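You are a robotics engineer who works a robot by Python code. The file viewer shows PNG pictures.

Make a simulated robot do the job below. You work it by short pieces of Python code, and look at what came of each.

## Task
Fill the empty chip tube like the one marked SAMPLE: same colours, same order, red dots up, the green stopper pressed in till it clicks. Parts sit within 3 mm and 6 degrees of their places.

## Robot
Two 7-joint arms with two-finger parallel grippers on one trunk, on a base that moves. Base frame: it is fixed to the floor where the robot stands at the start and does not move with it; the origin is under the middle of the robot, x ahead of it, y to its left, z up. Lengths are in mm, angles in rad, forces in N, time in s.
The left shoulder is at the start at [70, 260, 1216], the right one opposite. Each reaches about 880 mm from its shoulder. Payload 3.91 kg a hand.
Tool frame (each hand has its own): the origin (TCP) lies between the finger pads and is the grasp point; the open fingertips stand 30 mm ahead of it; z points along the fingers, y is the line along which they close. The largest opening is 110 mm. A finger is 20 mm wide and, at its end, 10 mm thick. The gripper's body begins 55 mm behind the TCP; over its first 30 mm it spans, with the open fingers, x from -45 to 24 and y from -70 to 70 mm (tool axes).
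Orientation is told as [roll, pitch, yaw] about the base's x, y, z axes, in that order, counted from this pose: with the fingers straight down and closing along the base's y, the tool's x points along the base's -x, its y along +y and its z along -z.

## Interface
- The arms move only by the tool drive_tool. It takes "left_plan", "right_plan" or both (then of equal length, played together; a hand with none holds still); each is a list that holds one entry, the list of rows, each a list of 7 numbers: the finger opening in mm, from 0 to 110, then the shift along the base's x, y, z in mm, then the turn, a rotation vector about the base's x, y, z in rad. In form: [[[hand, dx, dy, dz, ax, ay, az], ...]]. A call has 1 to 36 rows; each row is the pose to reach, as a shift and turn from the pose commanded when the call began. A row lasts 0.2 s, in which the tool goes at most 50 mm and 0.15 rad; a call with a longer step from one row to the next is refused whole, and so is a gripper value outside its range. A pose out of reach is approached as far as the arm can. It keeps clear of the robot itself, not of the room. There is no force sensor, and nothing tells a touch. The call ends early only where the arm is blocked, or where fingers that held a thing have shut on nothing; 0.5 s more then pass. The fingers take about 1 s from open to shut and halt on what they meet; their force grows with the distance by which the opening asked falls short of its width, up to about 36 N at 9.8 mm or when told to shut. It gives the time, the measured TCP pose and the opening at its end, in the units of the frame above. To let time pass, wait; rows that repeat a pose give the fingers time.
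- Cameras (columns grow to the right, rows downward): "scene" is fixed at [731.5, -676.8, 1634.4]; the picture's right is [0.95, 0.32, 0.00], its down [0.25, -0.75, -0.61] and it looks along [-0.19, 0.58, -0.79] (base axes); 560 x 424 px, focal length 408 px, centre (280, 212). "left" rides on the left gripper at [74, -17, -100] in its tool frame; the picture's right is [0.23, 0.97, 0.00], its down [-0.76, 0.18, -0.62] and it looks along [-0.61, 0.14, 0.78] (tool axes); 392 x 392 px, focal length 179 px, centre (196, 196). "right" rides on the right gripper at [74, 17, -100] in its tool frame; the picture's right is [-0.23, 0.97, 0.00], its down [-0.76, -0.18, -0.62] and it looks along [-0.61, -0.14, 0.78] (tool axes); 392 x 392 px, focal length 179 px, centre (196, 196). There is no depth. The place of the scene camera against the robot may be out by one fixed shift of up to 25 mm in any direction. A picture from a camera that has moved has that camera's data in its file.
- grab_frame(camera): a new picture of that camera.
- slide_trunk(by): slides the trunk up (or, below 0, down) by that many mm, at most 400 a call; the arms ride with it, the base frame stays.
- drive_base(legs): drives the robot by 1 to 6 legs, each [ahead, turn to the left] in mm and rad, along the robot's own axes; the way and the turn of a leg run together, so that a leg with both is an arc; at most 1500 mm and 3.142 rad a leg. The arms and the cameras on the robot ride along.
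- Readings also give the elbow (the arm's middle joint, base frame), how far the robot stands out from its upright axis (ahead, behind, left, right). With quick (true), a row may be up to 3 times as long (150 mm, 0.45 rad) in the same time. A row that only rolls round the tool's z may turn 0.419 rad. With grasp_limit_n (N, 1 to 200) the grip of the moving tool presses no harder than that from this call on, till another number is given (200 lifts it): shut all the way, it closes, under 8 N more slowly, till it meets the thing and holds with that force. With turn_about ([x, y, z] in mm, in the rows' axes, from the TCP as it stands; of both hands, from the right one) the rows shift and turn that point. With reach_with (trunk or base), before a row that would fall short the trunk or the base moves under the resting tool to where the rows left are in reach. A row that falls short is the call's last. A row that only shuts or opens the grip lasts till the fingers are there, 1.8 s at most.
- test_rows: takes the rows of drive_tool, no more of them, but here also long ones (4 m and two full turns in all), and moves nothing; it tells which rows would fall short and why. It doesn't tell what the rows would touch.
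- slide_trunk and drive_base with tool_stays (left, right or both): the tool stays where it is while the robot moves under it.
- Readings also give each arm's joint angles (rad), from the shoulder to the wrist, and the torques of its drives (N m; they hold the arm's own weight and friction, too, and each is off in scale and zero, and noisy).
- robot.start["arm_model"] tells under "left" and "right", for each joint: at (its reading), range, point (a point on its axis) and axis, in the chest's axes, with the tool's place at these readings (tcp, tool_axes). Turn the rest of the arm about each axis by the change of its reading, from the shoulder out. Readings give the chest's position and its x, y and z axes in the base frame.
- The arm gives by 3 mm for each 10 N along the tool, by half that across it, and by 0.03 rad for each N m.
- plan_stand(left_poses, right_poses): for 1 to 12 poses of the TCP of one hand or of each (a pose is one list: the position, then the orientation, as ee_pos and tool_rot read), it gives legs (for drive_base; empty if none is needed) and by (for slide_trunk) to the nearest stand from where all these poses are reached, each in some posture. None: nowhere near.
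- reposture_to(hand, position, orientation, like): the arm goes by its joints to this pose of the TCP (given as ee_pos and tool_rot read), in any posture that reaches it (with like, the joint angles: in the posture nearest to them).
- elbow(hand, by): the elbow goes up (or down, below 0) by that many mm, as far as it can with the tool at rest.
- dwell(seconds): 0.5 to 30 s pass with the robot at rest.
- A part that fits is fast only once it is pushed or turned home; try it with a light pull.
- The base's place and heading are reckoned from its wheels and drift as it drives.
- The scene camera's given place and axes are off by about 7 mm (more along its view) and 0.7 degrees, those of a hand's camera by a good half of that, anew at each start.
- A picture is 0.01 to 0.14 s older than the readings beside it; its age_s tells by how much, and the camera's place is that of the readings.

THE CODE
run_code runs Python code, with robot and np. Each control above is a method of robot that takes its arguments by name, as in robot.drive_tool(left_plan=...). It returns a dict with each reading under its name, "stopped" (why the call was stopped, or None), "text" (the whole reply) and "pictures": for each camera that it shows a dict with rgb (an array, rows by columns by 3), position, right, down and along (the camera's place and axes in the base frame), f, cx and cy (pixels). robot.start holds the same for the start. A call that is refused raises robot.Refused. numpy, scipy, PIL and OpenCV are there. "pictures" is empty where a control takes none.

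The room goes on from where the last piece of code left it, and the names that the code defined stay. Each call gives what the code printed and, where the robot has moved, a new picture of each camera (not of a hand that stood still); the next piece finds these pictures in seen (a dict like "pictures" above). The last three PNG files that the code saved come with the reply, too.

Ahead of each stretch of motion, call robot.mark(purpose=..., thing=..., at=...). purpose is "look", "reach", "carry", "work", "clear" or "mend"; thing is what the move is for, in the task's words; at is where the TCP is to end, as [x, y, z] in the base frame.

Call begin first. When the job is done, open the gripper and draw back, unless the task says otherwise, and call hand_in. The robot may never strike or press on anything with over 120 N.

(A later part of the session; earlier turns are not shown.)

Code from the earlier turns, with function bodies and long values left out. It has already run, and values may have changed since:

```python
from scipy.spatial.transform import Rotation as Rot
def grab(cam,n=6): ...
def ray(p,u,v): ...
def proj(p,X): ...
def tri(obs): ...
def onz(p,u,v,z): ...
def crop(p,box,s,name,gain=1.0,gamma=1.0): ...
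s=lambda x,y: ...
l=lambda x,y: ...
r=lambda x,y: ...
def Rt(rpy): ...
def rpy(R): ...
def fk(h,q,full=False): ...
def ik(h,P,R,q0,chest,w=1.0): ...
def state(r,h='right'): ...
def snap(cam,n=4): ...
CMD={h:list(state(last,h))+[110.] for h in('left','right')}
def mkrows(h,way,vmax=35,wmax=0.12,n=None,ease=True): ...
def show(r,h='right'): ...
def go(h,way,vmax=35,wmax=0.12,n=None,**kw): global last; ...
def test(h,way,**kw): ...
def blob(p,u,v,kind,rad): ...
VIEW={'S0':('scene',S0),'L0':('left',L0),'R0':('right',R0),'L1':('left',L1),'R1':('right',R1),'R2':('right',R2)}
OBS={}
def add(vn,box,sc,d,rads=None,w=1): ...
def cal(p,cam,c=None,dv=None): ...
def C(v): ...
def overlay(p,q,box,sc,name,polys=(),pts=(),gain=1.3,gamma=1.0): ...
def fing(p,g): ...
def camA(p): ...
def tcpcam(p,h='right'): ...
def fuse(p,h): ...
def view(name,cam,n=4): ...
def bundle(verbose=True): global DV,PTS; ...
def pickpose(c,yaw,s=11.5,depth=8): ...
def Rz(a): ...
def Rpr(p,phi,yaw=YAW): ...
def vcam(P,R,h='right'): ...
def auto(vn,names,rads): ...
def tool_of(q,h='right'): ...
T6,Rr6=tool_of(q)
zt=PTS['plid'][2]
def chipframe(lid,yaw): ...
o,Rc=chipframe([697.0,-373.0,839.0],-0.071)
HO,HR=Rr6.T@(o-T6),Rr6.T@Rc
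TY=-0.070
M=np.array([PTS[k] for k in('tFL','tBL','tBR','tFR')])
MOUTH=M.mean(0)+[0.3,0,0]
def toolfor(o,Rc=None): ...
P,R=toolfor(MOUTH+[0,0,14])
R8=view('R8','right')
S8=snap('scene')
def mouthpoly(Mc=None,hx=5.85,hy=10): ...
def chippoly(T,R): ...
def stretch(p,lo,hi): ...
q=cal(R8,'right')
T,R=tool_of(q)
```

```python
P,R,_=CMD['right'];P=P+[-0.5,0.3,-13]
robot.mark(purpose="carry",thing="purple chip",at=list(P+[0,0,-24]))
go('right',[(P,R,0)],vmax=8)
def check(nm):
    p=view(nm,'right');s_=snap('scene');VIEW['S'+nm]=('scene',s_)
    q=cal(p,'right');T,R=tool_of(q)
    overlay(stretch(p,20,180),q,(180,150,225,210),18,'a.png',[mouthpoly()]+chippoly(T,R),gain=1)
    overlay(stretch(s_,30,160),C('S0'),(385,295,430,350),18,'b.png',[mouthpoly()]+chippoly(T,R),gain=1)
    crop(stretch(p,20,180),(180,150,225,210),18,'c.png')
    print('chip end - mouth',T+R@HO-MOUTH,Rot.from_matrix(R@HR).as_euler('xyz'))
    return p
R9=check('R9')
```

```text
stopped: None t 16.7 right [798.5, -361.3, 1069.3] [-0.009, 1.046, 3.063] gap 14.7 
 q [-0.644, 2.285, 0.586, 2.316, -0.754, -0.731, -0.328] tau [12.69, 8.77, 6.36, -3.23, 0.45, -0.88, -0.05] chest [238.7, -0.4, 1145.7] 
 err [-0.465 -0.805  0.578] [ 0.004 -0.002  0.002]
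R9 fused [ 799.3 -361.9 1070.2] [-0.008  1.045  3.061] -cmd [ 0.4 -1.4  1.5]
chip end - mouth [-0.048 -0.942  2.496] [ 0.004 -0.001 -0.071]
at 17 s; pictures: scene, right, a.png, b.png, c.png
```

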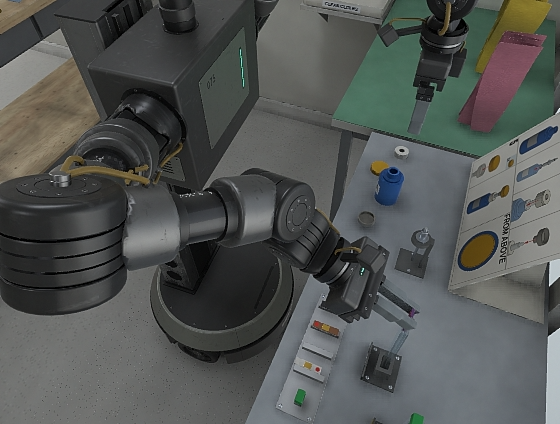

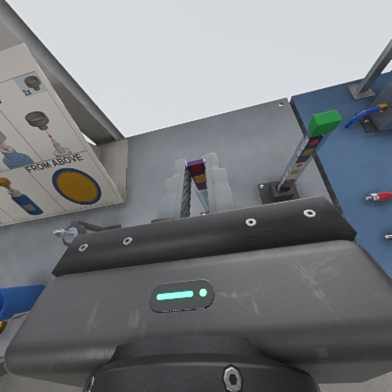

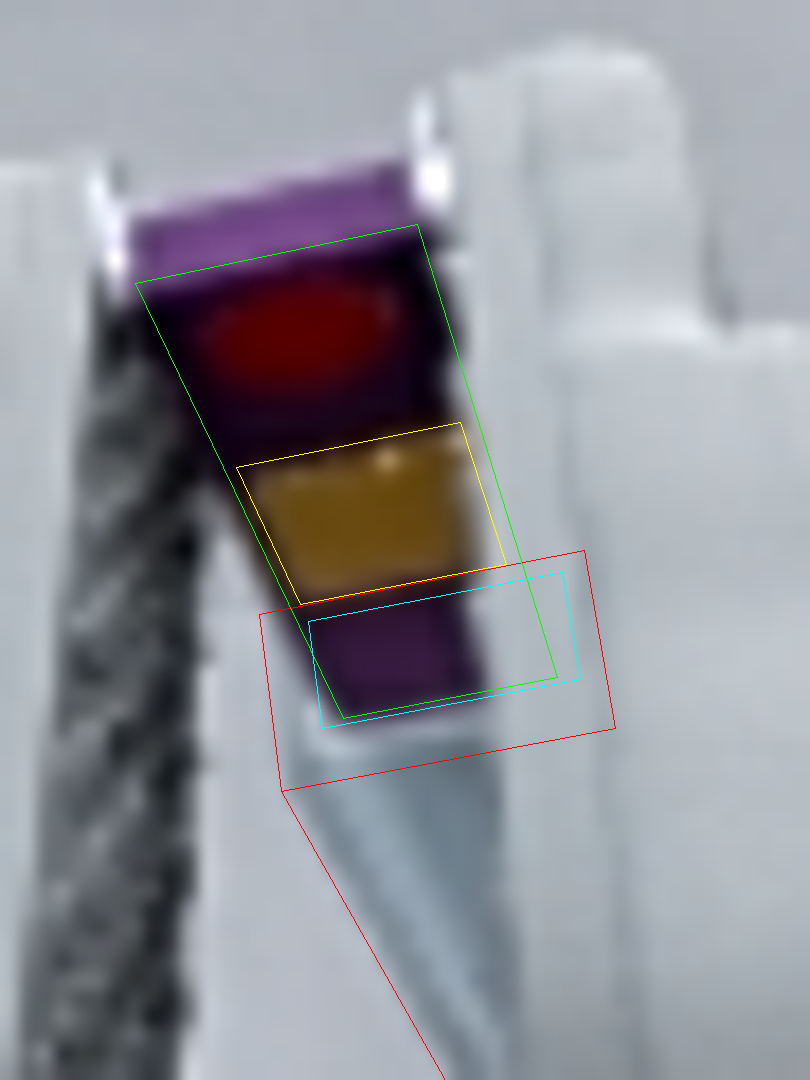

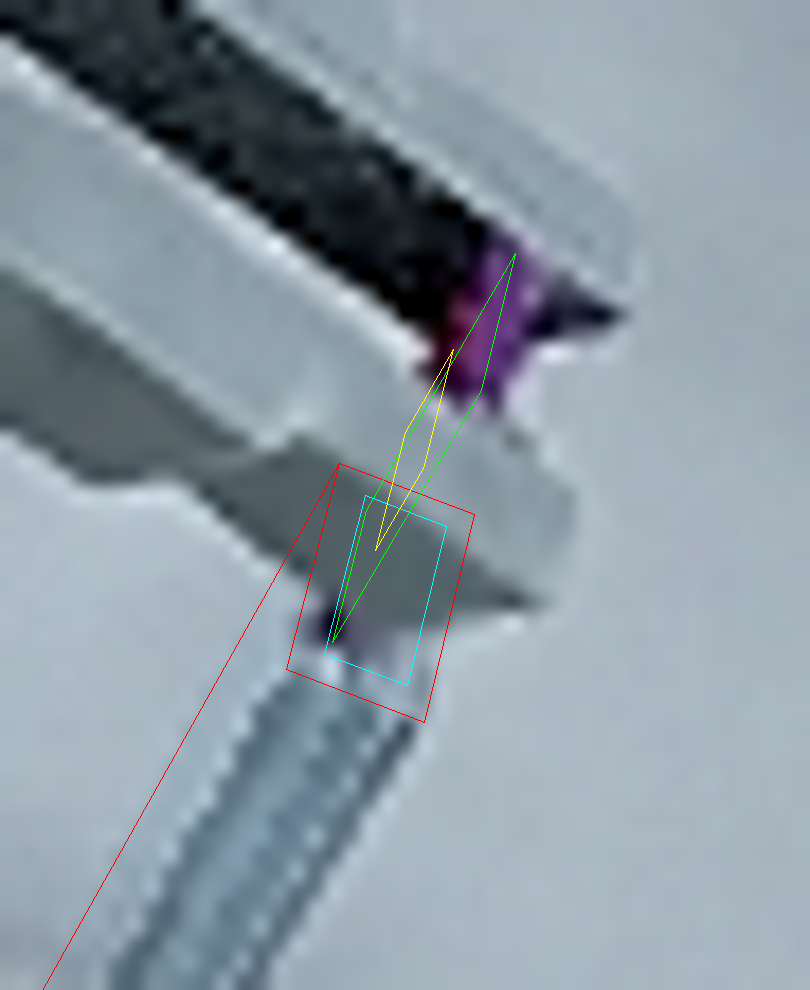

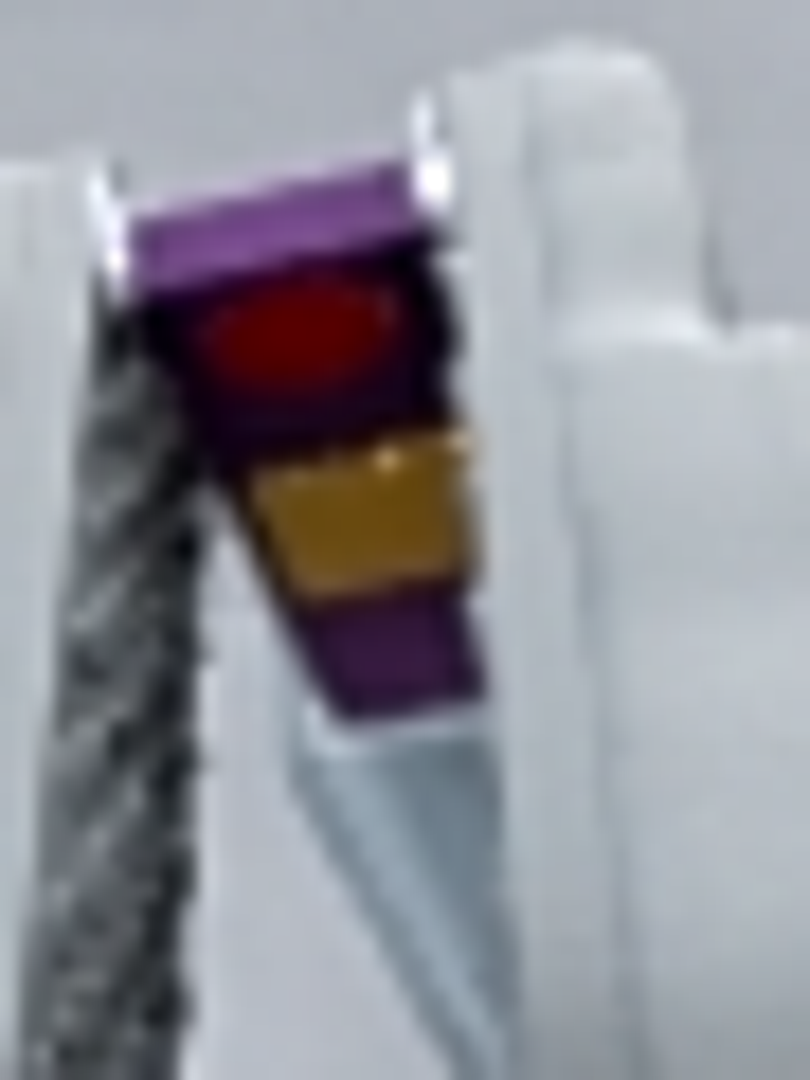

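```python
P,R,_=CMD['right'];P=P+[0.3,0,-8]
go('right',[(P,R,0)],vmax=4)
R10=check('R10')
```

```text
stopped: None t 17.6 right [800.5, -360.7, 1061.9] [-0.008, 1.047, 3.06] gap 14.7 
 q [-0.668, 2.279, 0.583, 2.314, -0.737, -0.756, -0.342] tau [13.27, 7.89, 6.09, -3.31, 0.46, -0.85, -0.14] chest [238.9, -0.5, 1145.7] 
 err [ 1.235 -0.205  1.178] [ 0.004 -0.003 -0.002]
R10 fused [ 800.6 -361.1 1062. ] [-0.008  1.046  3.061] -cmd [ 1.3 -0.6  1.3]
chip end - mouth [ 1.234 -0.145 -5.698] [ 0.004 -0.002 -0.072]
at 18 s; pictures: scene, right, a.png, b.png, c.png
```

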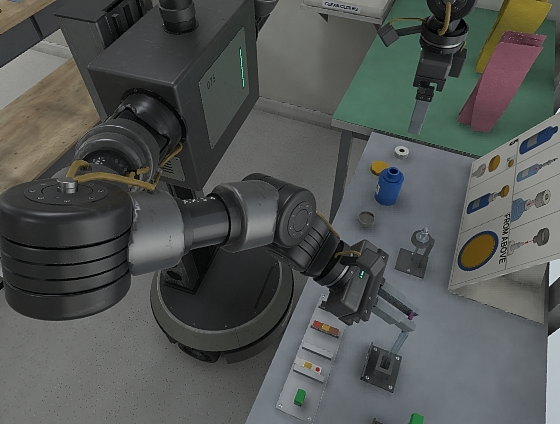

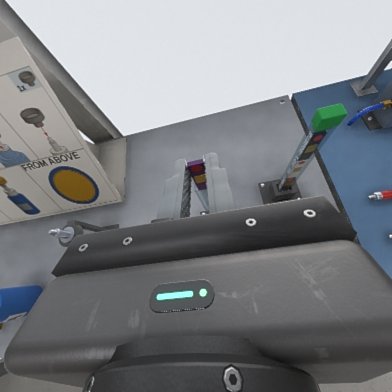

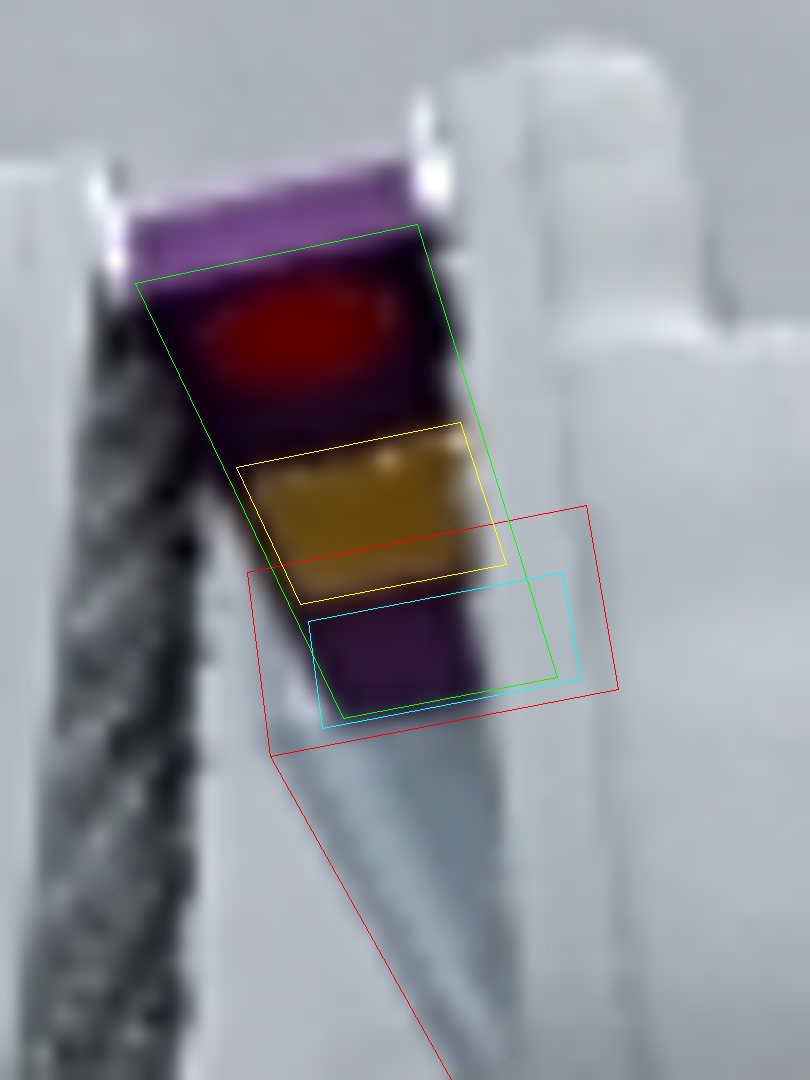

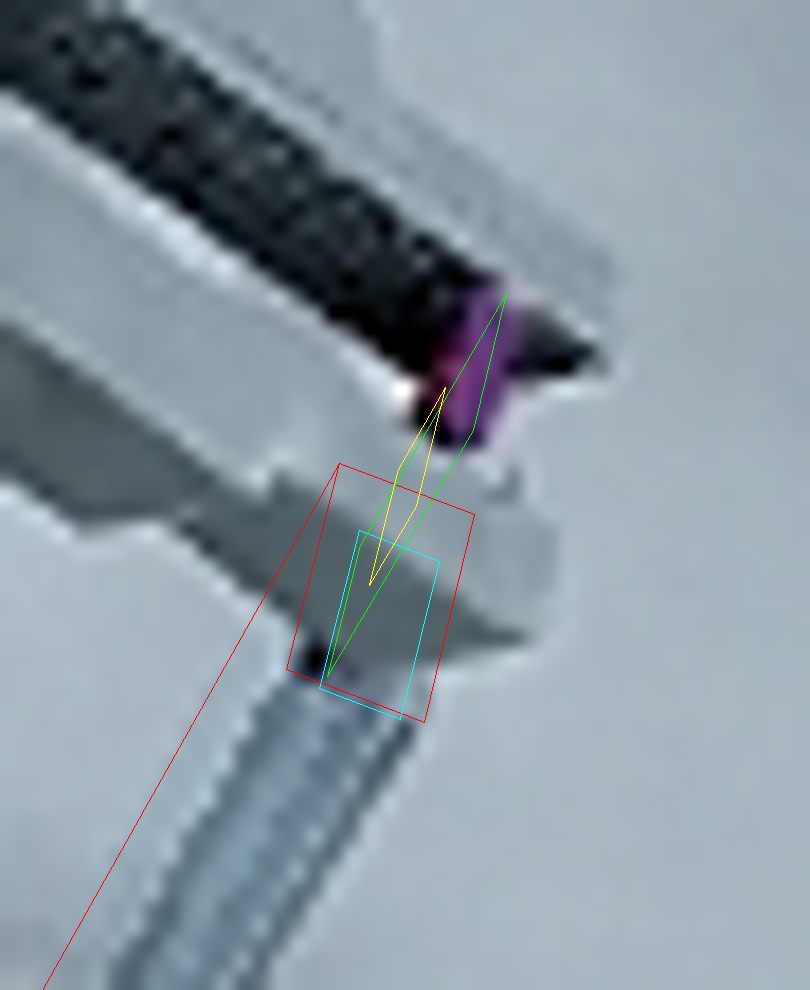

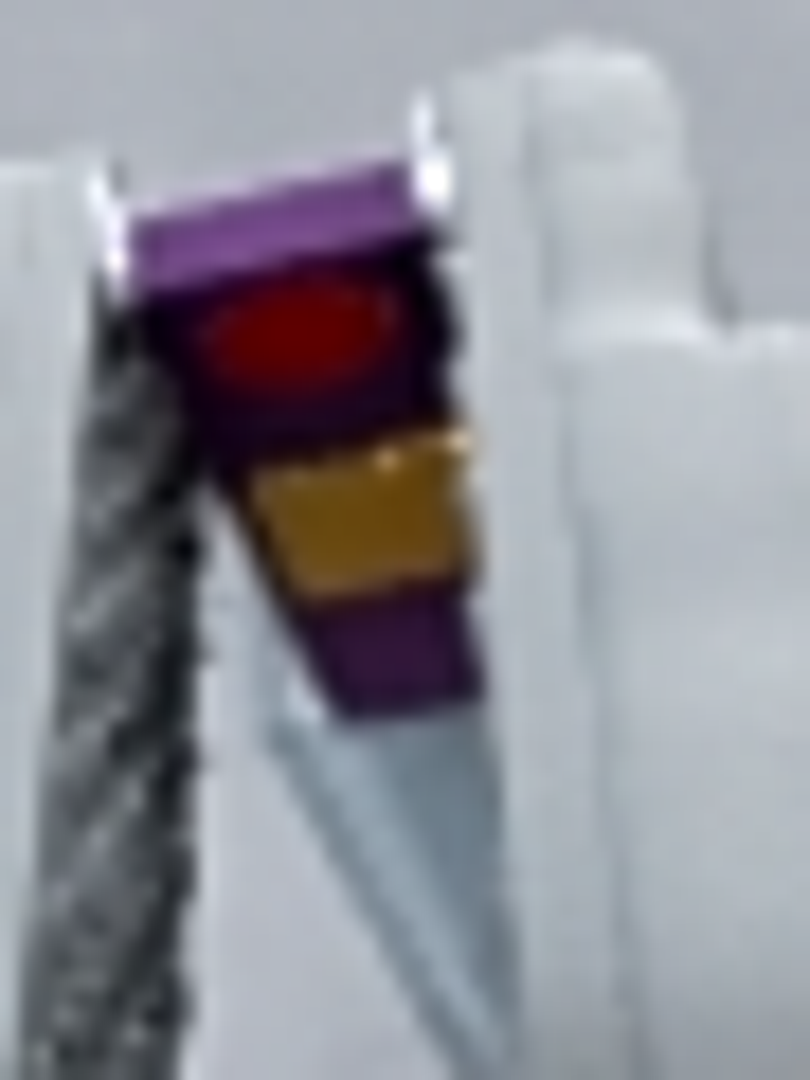

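```python
P,R,_=CMD['right'];P=P+[-0.2,0,-17]
go('right',[(P,R,0)],vmax=6)
R11=check('R11')
```

```text
stopped: None t 18.7 right [799.6, -359.9, 1044.2] [-0.008, 1.047, 3.06] gap 14.7 
 q [-0.719, 2.272, 0.579, 2.314, -0.702, -0.803, -0.37] tau [13.46, 7.46, 6.28, -2.74, 0.5, -0.89, -0.14] chest [238.9, -0.5, 1145.7] 
 err [0.535 0.595 0.478] [ 0.004 -0.003 -0.002]
R11 fused [ 799.9 -361.2 1044.8] [-0.008  1.045  3.06 ] -cmd [ 0.8 -0.7  1.1]
chip end - mouth [  0.487  -0.273 -22.893] [ 0.004 -0.001 -0.072]
at 19 s; pictures: scene, right, a.png, b.png, c.png
```

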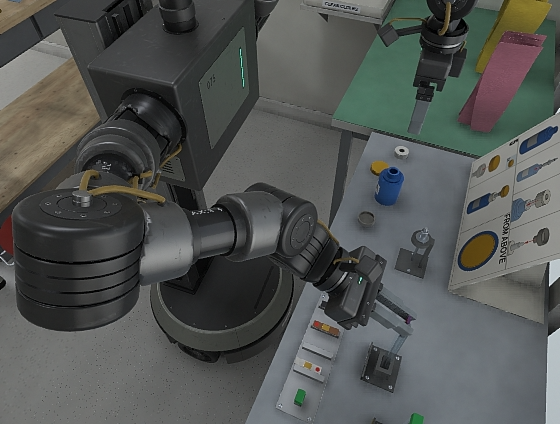

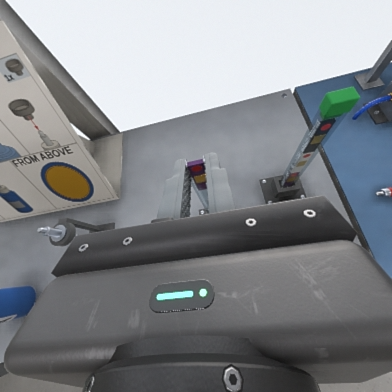

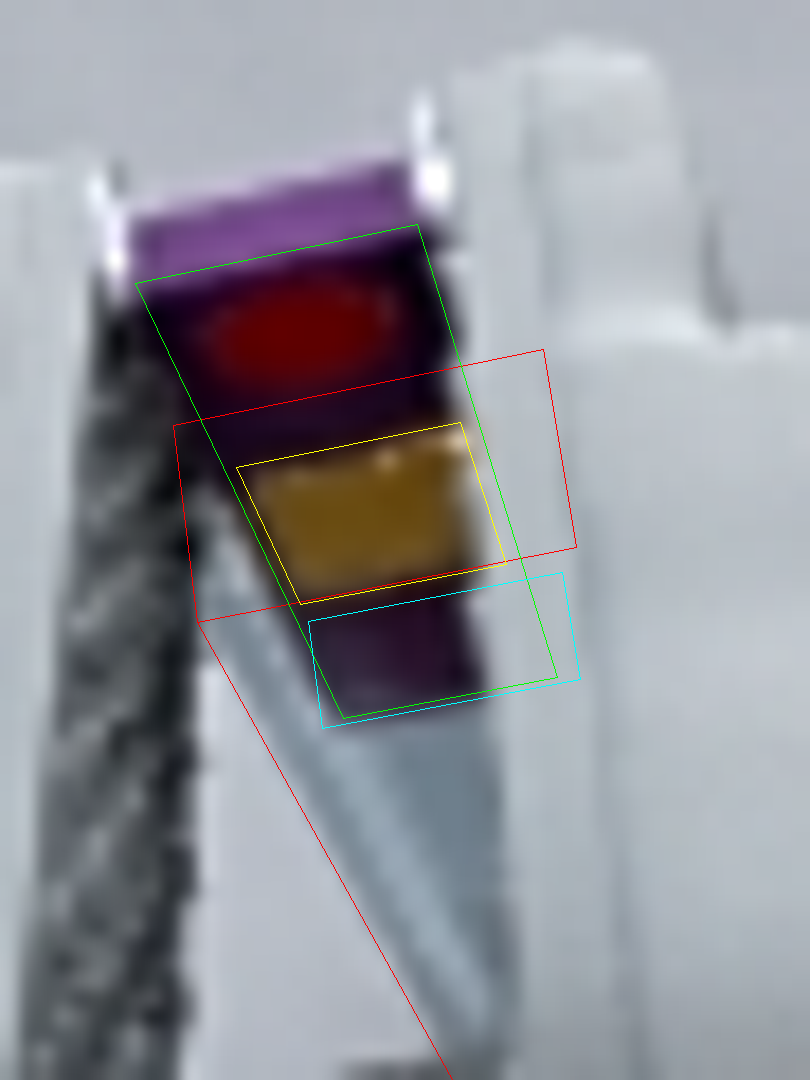

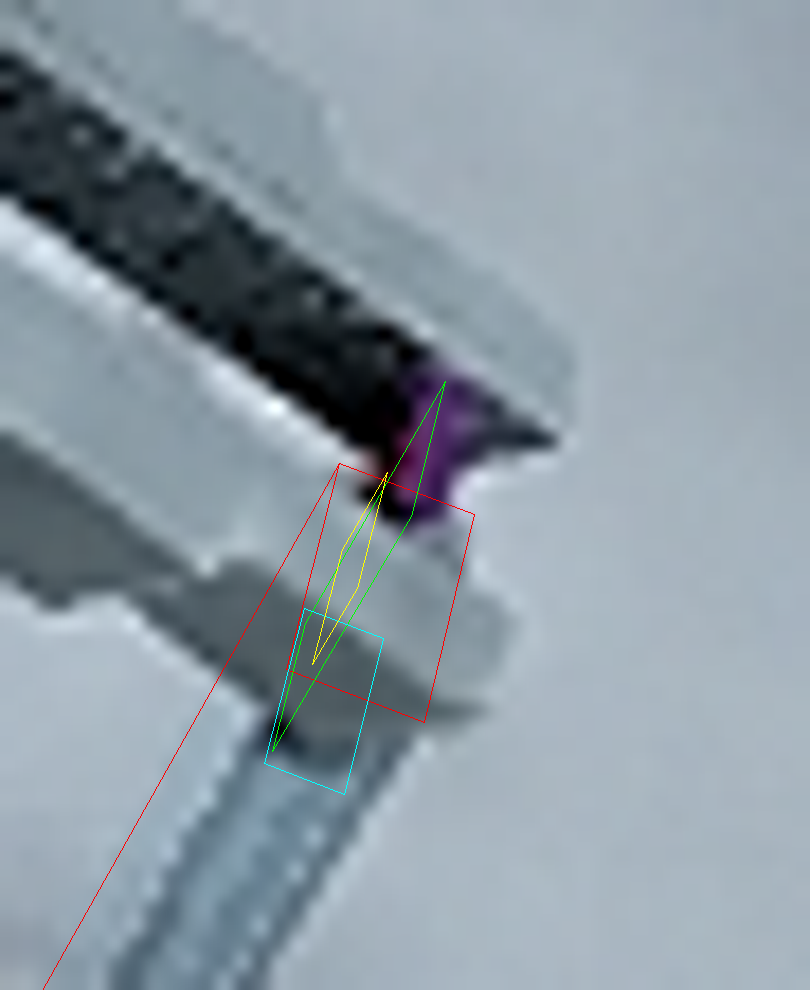

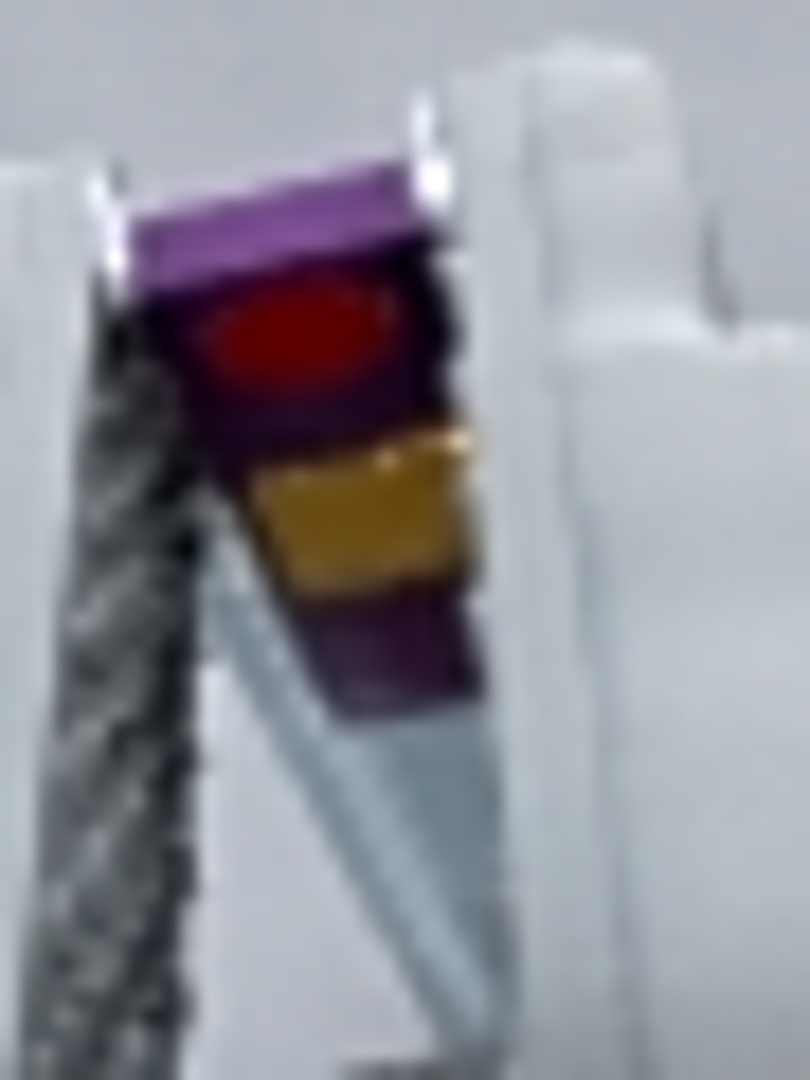

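```python
PINS,RINS,_=CMD['right'];PINS=PINS.copy();HO_P,HR_P=HO.copy(),HR.copy()
robot.mark(purpose="clear",thing="purple chip",at=list(PINS))
go('right',[(PINS,RINS,30)])
R12=view('R12','right');S12=snap('scene')
crop(R12,(170,150,240,220),14,'a.png',gain=1.3)
crop(S12,(360,300,440,400),10,'b.png',gain=1.6)
L2=snap('left');crop(L2,(0,50,70,120),12,'c.png',gain=1.4)
```

```text
stopped: None t 19.5 right [799.4, -359.4, 1044.0] [-0.01, 1.047, 3.06] gap 29.7 
 q [-0.721, 2.274, 0.579, 2.316, -0.703, -0.805, -0.368] tau [13.55, 8.29, 6.17, -2.47, 0.41, -0.79, -0.15] chest [238.8, -0.5, 1145.7] 
 err [0.335 1.095 0.278] [ 0.005 -0.003 -0.   ]
R12 fused [ 799.7 -360.7 1044.6] [-0.009  1.045  3.06 ] -cmd [ 0.6 -0.2  0.8]
at 20 s; pictures: scene, right, a.png, b.png, c.png
```

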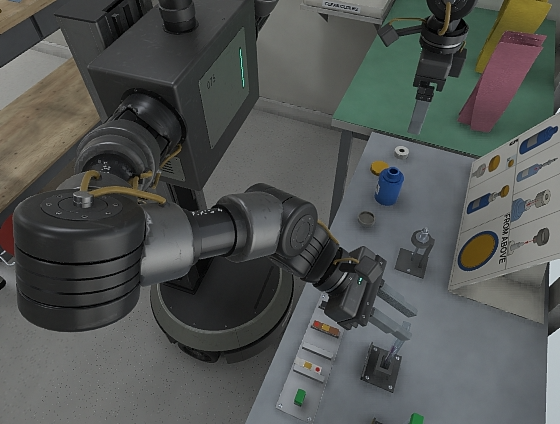

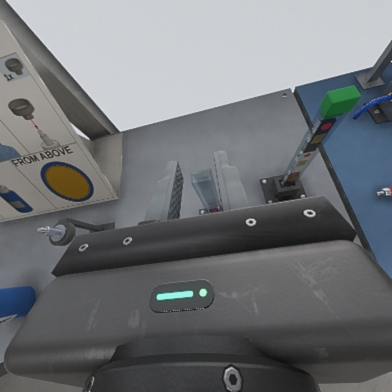

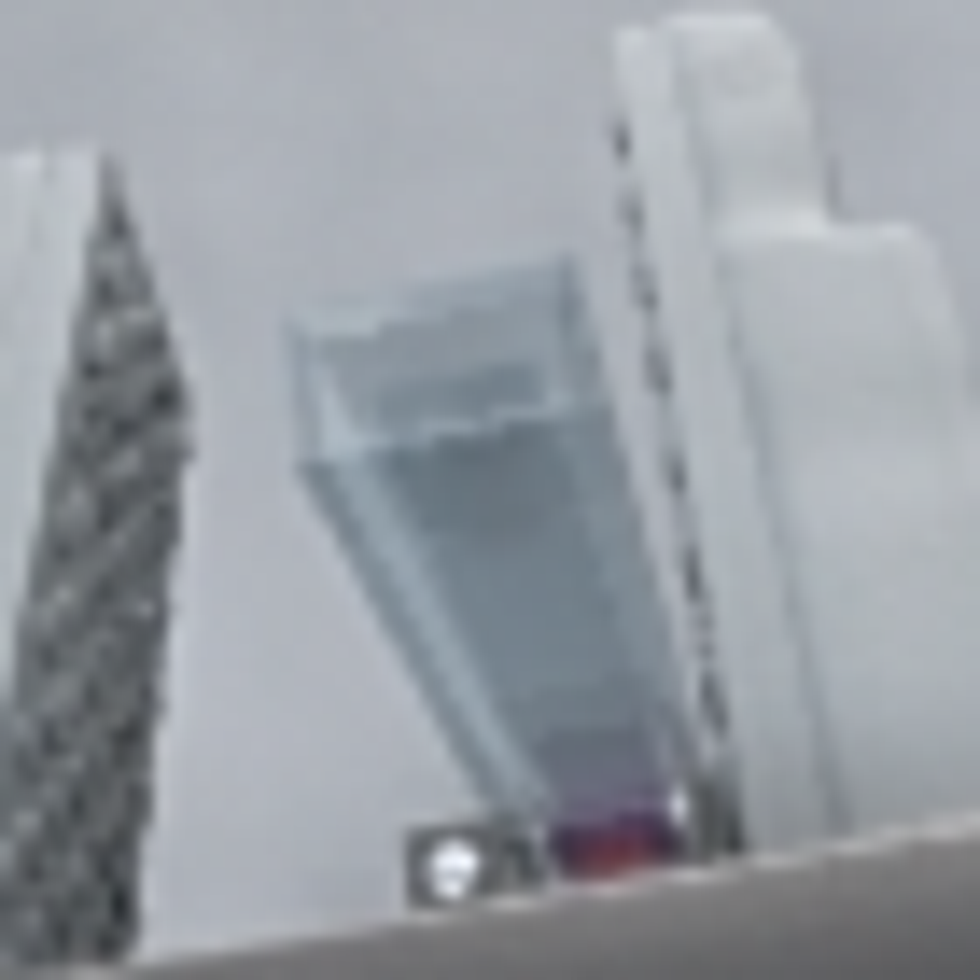

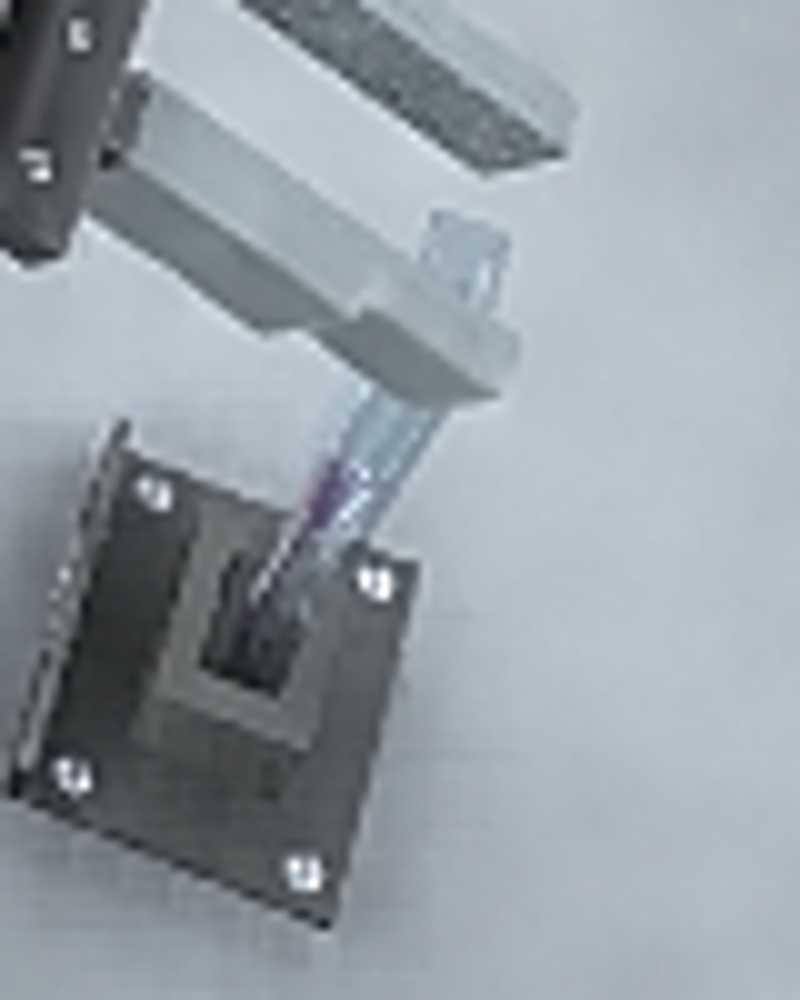

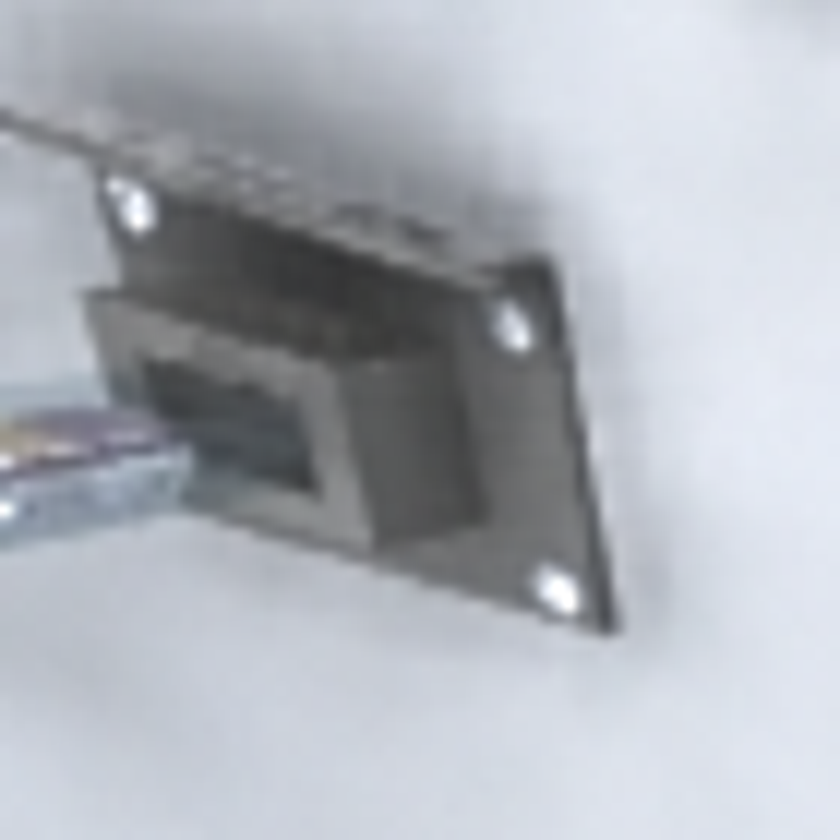

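```python
R13=view('R13','right');S13=snap('scene');L3=snap('left')
crop(R13,(170,150,240,220),14,'a.png',gain=1.3)
ax=lambda z:np.array([MOUTH[0]-3.3,MOUTH[1]+0.2,z])
bars=[[ax(z)+[0.4,6.35,0],ax(z)-[0.4,6.35,0]] for z in(850,875,900,925)]
overlay(S13,C('S0'),(360,300,440,400),10,'b.png',bars,gain=1.6)
overlay(L3,C('L1'),(0,50,70,120),12,'c.png',bars,gain=1.4)
print(PTS['vpdot'])
```

```text
R13 fused [ 799.7 -360.7 1044.6] [-0.009  1.045  3.06 ] -cmd [ 0.6 -0.2  0.8]
[ 849.851 -494.452  892.674]
at 20 s; pictures: a.png, b.png, c.png
```

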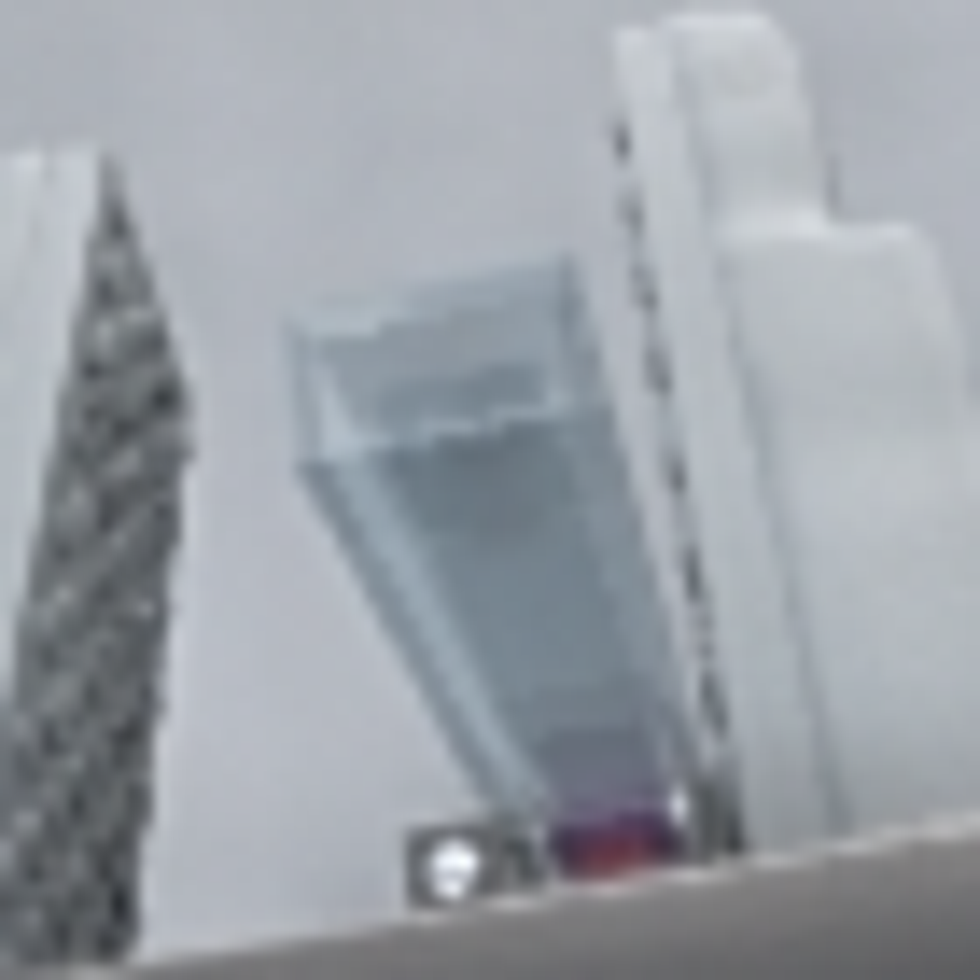

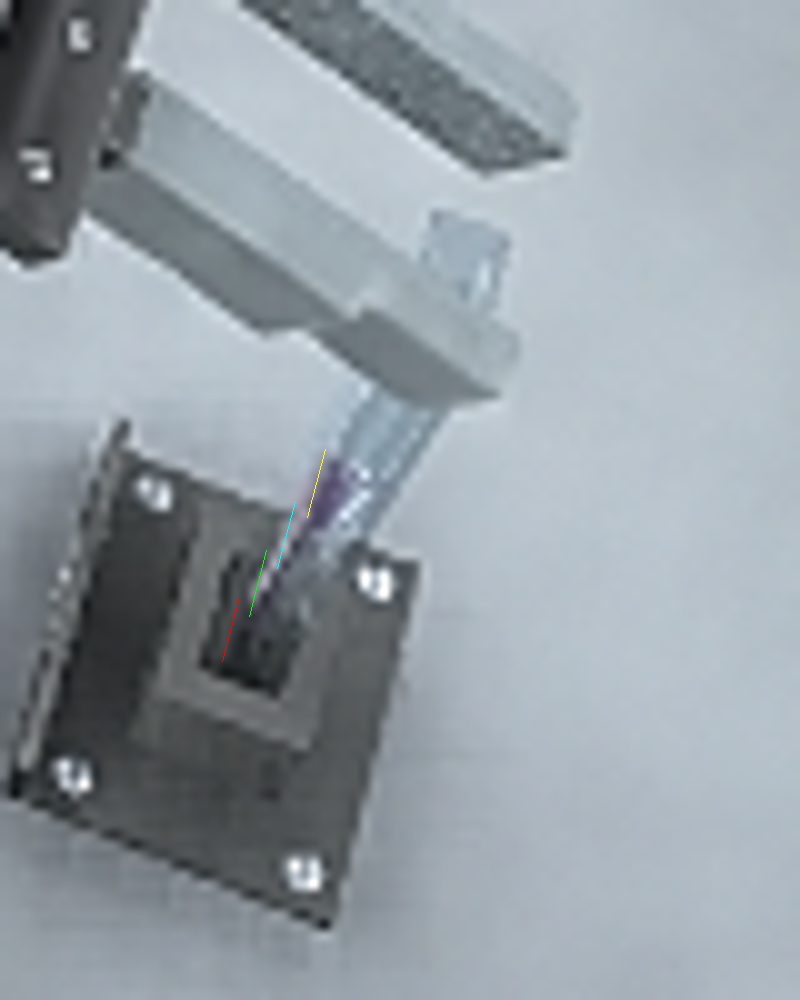

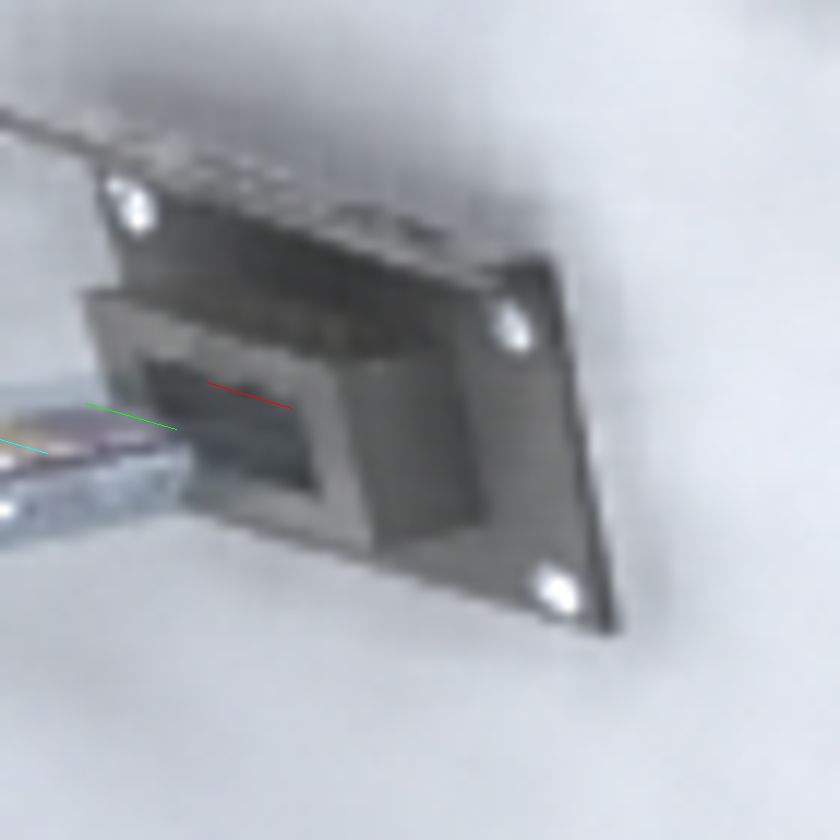

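```python
def handpts(g):
    P=[]
    for s_ in(1,-1):
        for z in np.linspace(-55,30,9):
            for x in(-10,10):
                for y in(0,10 if z>5 else 17): P.append((x,s_*(g/2+y),z,0))
    for z in np.linspace(-55,-135,5):
        for y in np.linspace(-78,78,9):
            for x in(-45,-10,28): P.append((x,y,z,0))
    P.append((80,17,-112,32))
    for z in(-150,-190,-230): P.append((0,0,z,58))
    return np.array(P,float)
def clear(h,way,**kw):
    rows=mkrows(h,way,**kw);P0,Rc,_=CMD[h];out=[]
    for rw in rows:
        H=handpts(max(rw[0],15));X=P0+rw[1:4]+H[:,:3]@(Rot.from_rotvec(rw[4:]).as_matrix()@Rc).T;d=[]
        for c,hs in(([822,-363,920],[6,10,96]),([853,-495,926],[7,11,106]),([822,-363,835],[33,36,15])):
            d.append((np.linalg.norm(np.maximum(np.abs(X-c)-hs,0),axis=1)-H[:,3]).min())
        d.append((X[:,2]-H[:,3]).min()-822.5);out.append(d)
    print('clearance tube,sample,holder,tray:\n',np.array(out).T.round(0))
WY=-0.078
WC=PTS['wlid'].copy();print(WC,np.arctan2(*(PTS['wdot']-(PTS['w1']+PTS['w2'])/2)[[1,0]]))
RW=Rpr(0,270,WY);PW=np.array([WC[0]+0.4,WC[1]+5,854.0])
way=[(PINS+[-35,1,8],Rpr(50,188),36),([705,-388,980],Rpr(18,240),55),(PW+[0,0,28],RW,62)]
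clear('right',way,wmax=0.14);t=test('right',way,wmax=0.14)
if 'short' not in t['text']:
    robot.mark(purpose="reach",thing="white chip",at=list(PW))
    go('right',way,wmax=0.14)
    R14=view('R14','right');S14=snap('scene');L4=snap('left')
    crop(R14,(130,80,290,220),7,'a.png',gain=1.2)
    overlay(S14,C('S0'),(360,300,440,400),10,'b.png',bars,gain=1.6)
    overlay(L4,C('L1'),(0,50,70,120),12,'c.png',bars,gain=1.4)
```

```text
[ 687.225 -406.122  829.426] -0.07786079866946632
clearance tube,sample,holder,tray:
 [[ 13.  32.  39.  45.  49.  54.  59.  64.  68.  72.  61.  53.  50.  49.  49.]
 [101. 109. 114. 117. 120. 122. 123. 123. 118. 113. 108. 105.  98.  92.  90.]
 [172. 172. 170. 166. 161. 156. 150. 143. 133. 120. 105.  86.  70.  60.  60.]
 [199. 200. 196. 189. 180. 169. 157. 144. 131. 118. 103.  85.  64.  41.  30.]]
15 rows: every row is in reach
stopped: None t 23.1 right [686.5, -401.6, 881.3] [-0.001, 0.001, -1.649] gap 62.7 
 q [-0.89, 2.37, 0.421, 2.046, -0.813, 0.162, -2.009] tau [16.21, 6.46, 4.99, -1.64, -0.07, -0.13, -0.06] chest [238.7, -0.3, 1145.8] 
 err [-1.125 -0.478 -0.7  ] [ 0.001  0.001 -0.   ]
R14 fused [ 686.3 -401.5  881.5] [ 0.     0.001 -1.648] -cmd [-1.3 -0.4 -0.5]
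at 23 s; pictures: scene, right, a.png, b.png, c.png
```

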